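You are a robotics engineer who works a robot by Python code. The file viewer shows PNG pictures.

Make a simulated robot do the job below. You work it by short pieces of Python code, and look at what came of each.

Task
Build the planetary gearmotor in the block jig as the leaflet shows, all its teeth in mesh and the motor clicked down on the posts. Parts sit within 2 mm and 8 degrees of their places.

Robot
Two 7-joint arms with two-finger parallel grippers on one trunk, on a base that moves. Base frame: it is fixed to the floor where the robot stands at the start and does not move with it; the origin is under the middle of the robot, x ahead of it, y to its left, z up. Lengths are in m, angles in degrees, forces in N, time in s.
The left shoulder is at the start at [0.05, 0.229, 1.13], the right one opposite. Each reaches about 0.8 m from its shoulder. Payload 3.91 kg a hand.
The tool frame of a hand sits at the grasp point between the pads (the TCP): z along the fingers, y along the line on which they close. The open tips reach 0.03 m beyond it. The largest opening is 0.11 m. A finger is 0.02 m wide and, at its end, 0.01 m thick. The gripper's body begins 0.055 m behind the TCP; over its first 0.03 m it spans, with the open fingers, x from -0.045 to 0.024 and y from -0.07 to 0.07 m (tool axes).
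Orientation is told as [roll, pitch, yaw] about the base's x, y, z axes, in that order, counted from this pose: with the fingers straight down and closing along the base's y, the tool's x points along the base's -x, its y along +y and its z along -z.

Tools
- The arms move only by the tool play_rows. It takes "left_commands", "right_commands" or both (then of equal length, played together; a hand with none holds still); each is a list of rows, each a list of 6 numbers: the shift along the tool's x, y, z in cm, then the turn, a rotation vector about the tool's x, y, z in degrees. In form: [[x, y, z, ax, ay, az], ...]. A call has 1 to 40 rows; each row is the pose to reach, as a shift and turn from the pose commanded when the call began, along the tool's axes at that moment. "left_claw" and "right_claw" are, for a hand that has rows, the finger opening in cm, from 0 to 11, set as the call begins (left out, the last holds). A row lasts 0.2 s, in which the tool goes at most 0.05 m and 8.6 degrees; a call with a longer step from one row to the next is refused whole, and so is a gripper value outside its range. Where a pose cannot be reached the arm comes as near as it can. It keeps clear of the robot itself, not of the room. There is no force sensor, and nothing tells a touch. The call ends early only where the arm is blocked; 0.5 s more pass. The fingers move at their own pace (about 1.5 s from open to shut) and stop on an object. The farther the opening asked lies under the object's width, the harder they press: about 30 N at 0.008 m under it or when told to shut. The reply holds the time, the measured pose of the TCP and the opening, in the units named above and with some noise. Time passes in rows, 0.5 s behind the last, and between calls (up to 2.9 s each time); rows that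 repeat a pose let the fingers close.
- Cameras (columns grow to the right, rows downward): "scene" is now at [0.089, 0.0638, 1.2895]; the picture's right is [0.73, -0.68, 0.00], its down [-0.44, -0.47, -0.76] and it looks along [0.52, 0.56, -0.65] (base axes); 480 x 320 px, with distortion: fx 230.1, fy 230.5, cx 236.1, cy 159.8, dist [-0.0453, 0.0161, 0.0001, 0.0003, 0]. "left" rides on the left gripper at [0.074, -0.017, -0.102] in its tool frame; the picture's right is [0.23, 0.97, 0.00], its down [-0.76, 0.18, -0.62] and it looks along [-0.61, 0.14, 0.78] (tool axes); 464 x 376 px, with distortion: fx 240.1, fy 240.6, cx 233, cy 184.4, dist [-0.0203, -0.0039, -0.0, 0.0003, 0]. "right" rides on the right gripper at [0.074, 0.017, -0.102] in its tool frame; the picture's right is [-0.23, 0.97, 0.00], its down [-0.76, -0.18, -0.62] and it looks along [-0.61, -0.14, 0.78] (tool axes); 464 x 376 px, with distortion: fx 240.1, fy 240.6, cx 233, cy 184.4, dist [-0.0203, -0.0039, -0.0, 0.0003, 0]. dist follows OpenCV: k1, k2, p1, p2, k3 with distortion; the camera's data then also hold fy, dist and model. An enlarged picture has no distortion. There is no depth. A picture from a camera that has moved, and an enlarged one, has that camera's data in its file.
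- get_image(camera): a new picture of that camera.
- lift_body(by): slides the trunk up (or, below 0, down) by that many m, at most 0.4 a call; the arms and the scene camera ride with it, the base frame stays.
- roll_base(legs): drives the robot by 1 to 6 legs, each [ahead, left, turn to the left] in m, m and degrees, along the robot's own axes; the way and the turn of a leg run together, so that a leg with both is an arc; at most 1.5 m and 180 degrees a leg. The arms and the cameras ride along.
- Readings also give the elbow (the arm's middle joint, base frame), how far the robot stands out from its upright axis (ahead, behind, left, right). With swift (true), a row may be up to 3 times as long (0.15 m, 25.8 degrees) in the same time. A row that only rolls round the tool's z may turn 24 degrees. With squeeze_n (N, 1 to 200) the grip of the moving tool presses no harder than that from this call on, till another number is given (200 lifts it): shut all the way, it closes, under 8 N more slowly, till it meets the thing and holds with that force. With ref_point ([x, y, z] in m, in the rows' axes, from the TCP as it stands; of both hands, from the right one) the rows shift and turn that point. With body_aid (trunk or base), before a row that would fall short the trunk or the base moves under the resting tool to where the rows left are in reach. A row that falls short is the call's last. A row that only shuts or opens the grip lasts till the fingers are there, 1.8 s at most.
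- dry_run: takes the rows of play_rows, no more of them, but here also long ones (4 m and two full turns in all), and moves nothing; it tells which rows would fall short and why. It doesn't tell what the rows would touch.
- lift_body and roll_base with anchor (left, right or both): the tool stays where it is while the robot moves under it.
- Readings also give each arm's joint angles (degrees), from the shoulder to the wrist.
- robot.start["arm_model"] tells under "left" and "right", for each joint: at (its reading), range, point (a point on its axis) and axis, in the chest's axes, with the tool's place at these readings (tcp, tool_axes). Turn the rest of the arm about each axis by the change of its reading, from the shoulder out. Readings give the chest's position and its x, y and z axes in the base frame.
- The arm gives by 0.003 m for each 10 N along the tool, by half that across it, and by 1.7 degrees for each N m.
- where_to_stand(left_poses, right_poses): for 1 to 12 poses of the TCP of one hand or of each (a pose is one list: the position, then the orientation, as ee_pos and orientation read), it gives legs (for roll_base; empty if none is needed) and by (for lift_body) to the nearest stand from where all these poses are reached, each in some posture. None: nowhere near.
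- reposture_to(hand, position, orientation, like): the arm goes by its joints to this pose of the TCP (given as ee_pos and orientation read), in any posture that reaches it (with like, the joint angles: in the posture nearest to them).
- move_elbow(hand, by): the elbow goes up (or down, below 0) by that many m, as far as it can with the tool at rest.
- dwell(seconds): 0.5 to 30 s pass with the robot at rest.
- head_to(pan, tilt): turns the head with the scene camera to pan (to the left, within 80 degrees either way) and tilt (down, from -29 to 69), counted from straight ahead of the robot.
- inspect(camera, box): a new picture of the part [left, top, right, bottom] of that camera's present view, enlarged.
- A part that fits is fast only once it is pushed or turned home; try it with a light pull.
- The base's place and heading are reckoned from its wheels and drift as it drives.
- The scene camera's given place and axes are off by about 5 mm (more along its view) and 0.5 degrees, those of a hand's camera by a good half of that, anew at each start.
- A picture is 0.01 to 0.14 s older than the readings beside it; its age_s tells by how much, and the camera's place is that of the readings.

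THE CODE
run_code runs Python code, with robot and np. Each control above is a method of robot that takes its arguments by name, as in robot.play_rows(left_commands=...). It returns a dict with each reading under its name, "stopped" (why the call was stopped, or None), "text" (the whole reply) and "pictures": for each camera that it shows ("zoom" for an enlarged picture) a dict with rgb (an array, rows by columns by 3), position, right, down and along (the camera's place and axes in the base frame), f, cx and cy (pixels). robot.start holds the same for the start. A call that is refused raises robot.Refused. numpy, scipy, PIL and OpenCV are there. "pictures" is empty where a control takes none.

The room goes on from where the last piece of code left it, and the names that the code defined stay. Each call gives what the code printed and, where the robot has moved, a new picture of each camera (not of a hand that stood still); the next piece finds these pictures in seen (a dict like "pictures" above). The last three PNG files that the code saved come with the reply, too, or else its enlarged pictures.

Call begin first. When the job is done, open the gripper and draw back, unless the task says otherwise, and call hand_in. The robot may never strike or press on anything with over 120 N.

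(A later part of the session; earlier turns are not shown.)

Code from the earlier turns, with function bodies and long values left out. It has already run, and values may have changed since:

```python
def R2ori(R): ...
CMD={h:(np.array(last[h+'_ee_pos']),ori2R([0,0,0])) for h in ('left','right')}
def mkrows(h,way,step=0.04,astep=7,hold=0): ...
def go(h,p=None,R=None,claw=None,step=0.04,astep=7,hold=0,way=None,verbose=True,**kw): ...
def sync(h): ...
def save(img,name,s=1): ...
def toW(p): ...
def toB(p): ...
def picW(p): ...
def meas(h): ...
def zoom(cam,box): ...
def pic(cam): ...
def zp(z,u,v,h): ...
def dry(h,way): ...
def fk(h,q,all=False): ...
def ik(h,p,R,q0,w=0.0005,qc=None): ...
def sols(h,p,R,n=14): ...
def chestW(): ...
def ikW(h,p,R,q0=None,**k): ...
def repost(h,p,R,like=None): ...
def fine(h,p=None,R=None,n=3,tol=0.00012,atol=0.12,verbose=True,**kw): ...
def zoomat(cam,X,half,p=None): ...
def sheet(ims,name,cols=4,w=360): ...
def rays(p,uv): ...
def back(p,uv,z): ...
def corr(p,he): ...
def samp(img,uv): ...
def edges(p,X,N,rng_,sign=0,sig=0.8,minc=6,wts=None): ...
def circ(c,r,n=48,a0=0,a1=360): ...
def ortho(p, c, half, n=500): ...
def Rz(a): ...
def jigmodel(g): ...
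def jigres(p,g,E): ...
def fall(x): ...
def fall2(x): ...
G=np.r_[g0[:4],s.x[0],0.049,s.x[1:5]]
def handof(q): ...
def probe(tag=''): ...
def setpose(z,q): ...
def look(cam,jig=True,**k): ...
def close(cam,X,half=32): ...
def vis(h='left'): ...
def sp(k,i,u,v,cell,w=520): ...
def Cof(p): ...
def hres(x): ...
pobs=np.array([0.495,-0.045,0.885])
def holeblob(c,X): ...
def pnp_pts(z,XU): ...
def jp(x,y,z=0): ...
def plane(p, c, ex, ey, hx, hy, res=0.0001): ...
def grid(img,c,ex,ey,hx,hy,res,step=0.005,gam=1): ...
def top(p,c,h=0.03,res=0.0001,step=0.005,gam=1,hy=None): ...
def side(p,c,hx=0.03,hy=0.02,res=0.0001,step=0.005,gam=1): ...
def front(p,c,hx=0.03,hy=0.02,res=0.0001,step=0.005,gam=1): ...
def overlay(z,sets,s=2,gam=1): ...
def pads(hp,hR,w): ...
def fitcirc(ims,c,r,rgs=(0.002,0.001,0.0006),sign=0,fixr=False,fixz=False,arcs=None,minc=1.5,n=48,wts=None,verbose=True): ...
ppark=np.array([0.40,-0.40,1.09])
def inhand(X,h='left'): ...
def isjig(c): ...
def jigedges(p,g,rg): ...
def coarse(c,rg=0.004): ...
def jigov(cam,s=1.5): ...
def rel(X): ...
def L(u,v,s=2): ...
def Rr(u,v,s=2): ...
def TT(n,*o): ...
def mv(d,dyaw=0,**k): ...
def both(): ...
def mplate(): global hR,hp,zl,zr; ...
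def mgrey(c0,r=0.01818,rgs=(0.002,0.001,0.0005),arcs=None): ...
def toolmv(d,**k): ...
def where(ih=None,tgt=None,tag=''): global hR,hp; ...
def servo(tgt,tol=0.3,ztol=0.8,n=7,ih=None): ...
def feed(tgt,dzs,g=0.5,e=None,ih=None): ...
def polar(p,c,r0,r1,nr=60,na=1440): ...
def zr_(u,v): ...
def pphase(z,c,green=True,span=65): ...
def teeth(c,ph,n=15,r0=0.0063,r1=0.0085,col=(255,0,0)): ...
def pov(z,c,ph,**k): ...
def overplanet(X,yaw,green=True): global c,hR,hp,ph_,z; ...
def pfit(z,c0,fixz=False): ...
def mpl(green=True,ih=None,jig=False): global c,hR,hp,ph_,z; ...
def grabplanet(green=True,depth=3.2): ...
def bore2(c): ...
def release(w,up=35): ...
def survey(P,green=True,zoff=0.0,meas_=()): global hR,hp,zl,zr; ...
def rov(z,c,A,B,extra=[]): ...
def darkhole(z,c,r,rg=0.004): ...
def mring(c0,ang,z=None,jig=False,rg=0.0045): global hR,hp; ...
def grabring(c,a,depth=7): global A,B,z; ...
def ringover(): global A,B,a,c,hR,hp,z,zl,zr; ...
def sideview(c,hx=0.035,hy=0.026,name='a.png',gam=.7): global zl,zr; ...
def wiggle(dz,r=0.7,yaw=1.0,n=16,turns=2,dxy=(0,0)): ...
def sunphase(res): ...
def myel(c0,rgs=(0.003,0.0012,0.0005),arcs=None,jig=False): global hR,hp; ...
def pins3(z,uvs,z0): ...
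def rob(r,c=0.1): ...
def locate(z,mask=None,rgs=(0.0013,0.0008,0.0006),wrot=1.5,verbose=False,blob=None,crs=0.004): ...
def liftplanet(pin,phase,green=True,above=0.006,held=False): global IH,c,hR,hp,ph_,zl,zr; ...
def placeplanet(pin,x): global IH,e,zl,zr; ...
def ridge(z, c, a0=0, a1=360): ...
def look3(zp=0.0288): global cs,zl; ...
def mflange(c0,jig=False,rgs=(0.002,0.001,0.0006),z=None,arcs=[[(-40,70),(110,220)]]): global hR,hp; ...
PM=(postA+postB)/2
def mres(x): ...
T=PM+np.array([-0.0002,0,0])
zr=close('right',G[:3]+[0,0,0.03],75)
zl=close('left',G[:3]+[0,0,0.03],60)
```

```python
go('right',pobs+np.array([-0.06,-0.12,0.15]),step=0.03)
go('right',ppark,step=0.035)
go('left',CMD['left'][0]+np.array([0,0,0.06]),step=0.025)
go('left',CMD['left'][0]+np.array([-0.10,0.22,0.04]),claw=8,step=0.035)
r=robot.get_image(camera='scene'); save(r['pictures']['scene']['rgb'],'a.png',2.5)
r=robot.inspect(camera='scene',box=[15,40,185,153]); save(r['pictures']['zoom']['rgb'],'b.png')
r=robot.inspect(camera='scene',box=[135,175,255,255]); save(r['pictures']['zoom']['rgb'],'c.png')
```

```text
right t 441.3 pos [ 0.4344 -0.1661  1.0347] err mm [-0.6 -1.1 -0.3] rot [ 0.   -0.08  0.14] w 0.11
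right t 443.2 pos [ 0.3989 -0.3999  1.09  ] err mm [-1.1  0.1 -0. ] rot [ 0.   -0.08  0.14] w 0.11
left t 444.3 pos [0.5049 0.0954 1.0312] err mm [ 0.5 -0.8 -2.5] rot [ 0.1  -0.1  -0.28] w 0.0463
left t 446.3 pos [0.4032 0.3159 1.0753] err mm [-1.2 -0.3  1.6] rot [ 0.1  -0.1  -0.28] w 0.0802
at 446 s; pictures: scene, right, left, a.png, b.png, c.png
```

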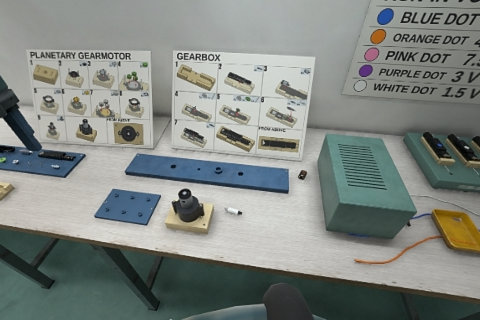

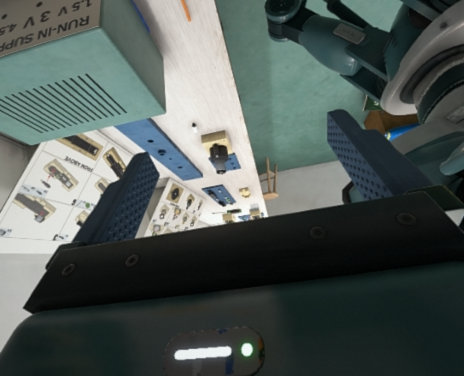

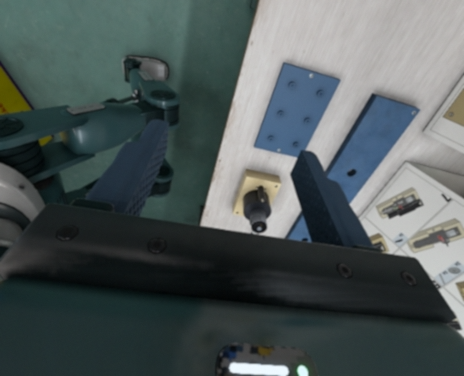

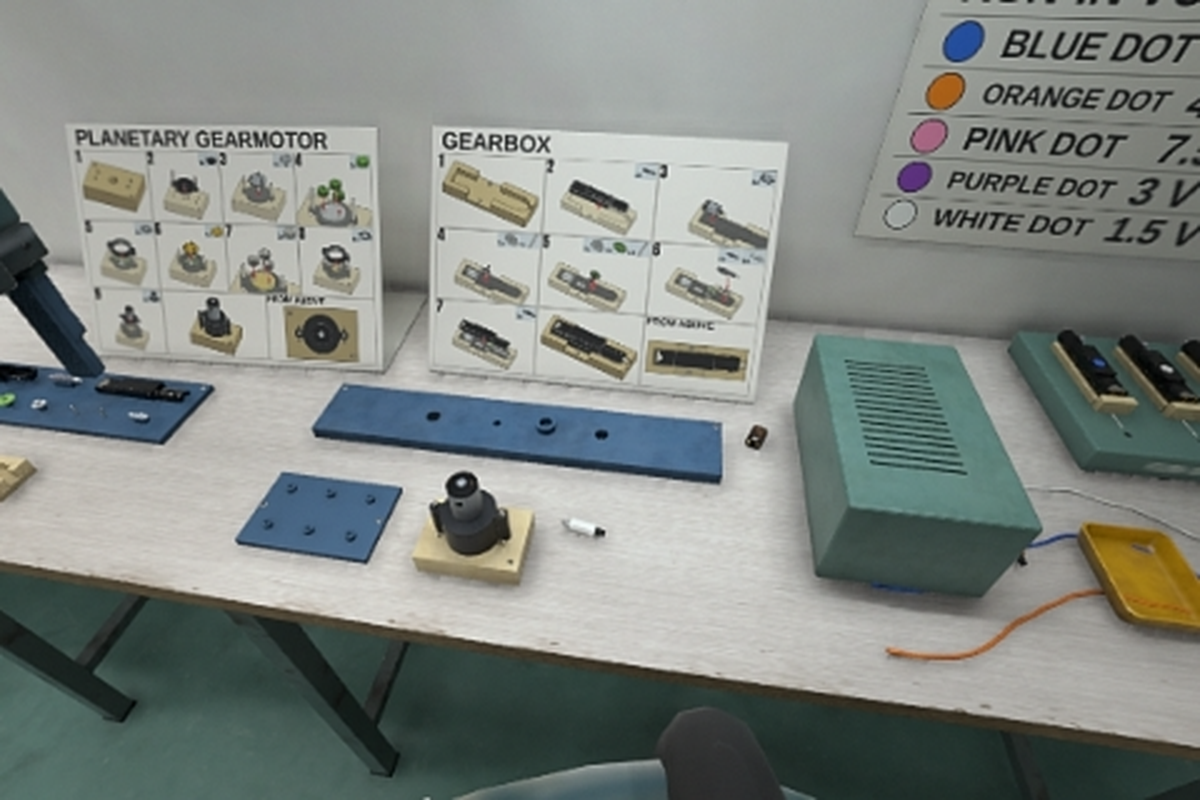

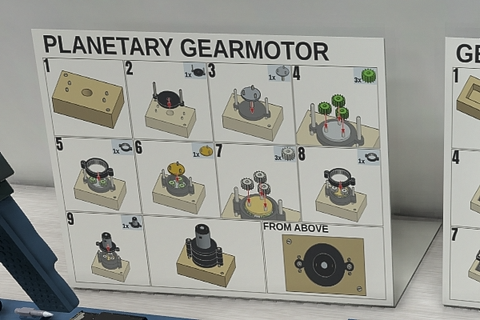

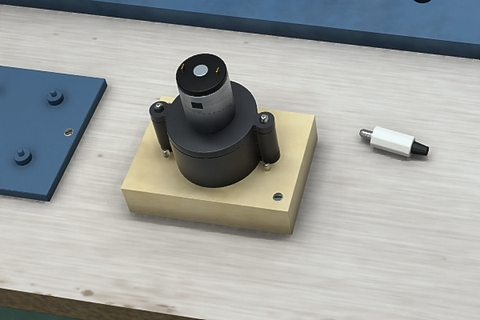

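Request:
hand_in()

```text
Handed in.
```

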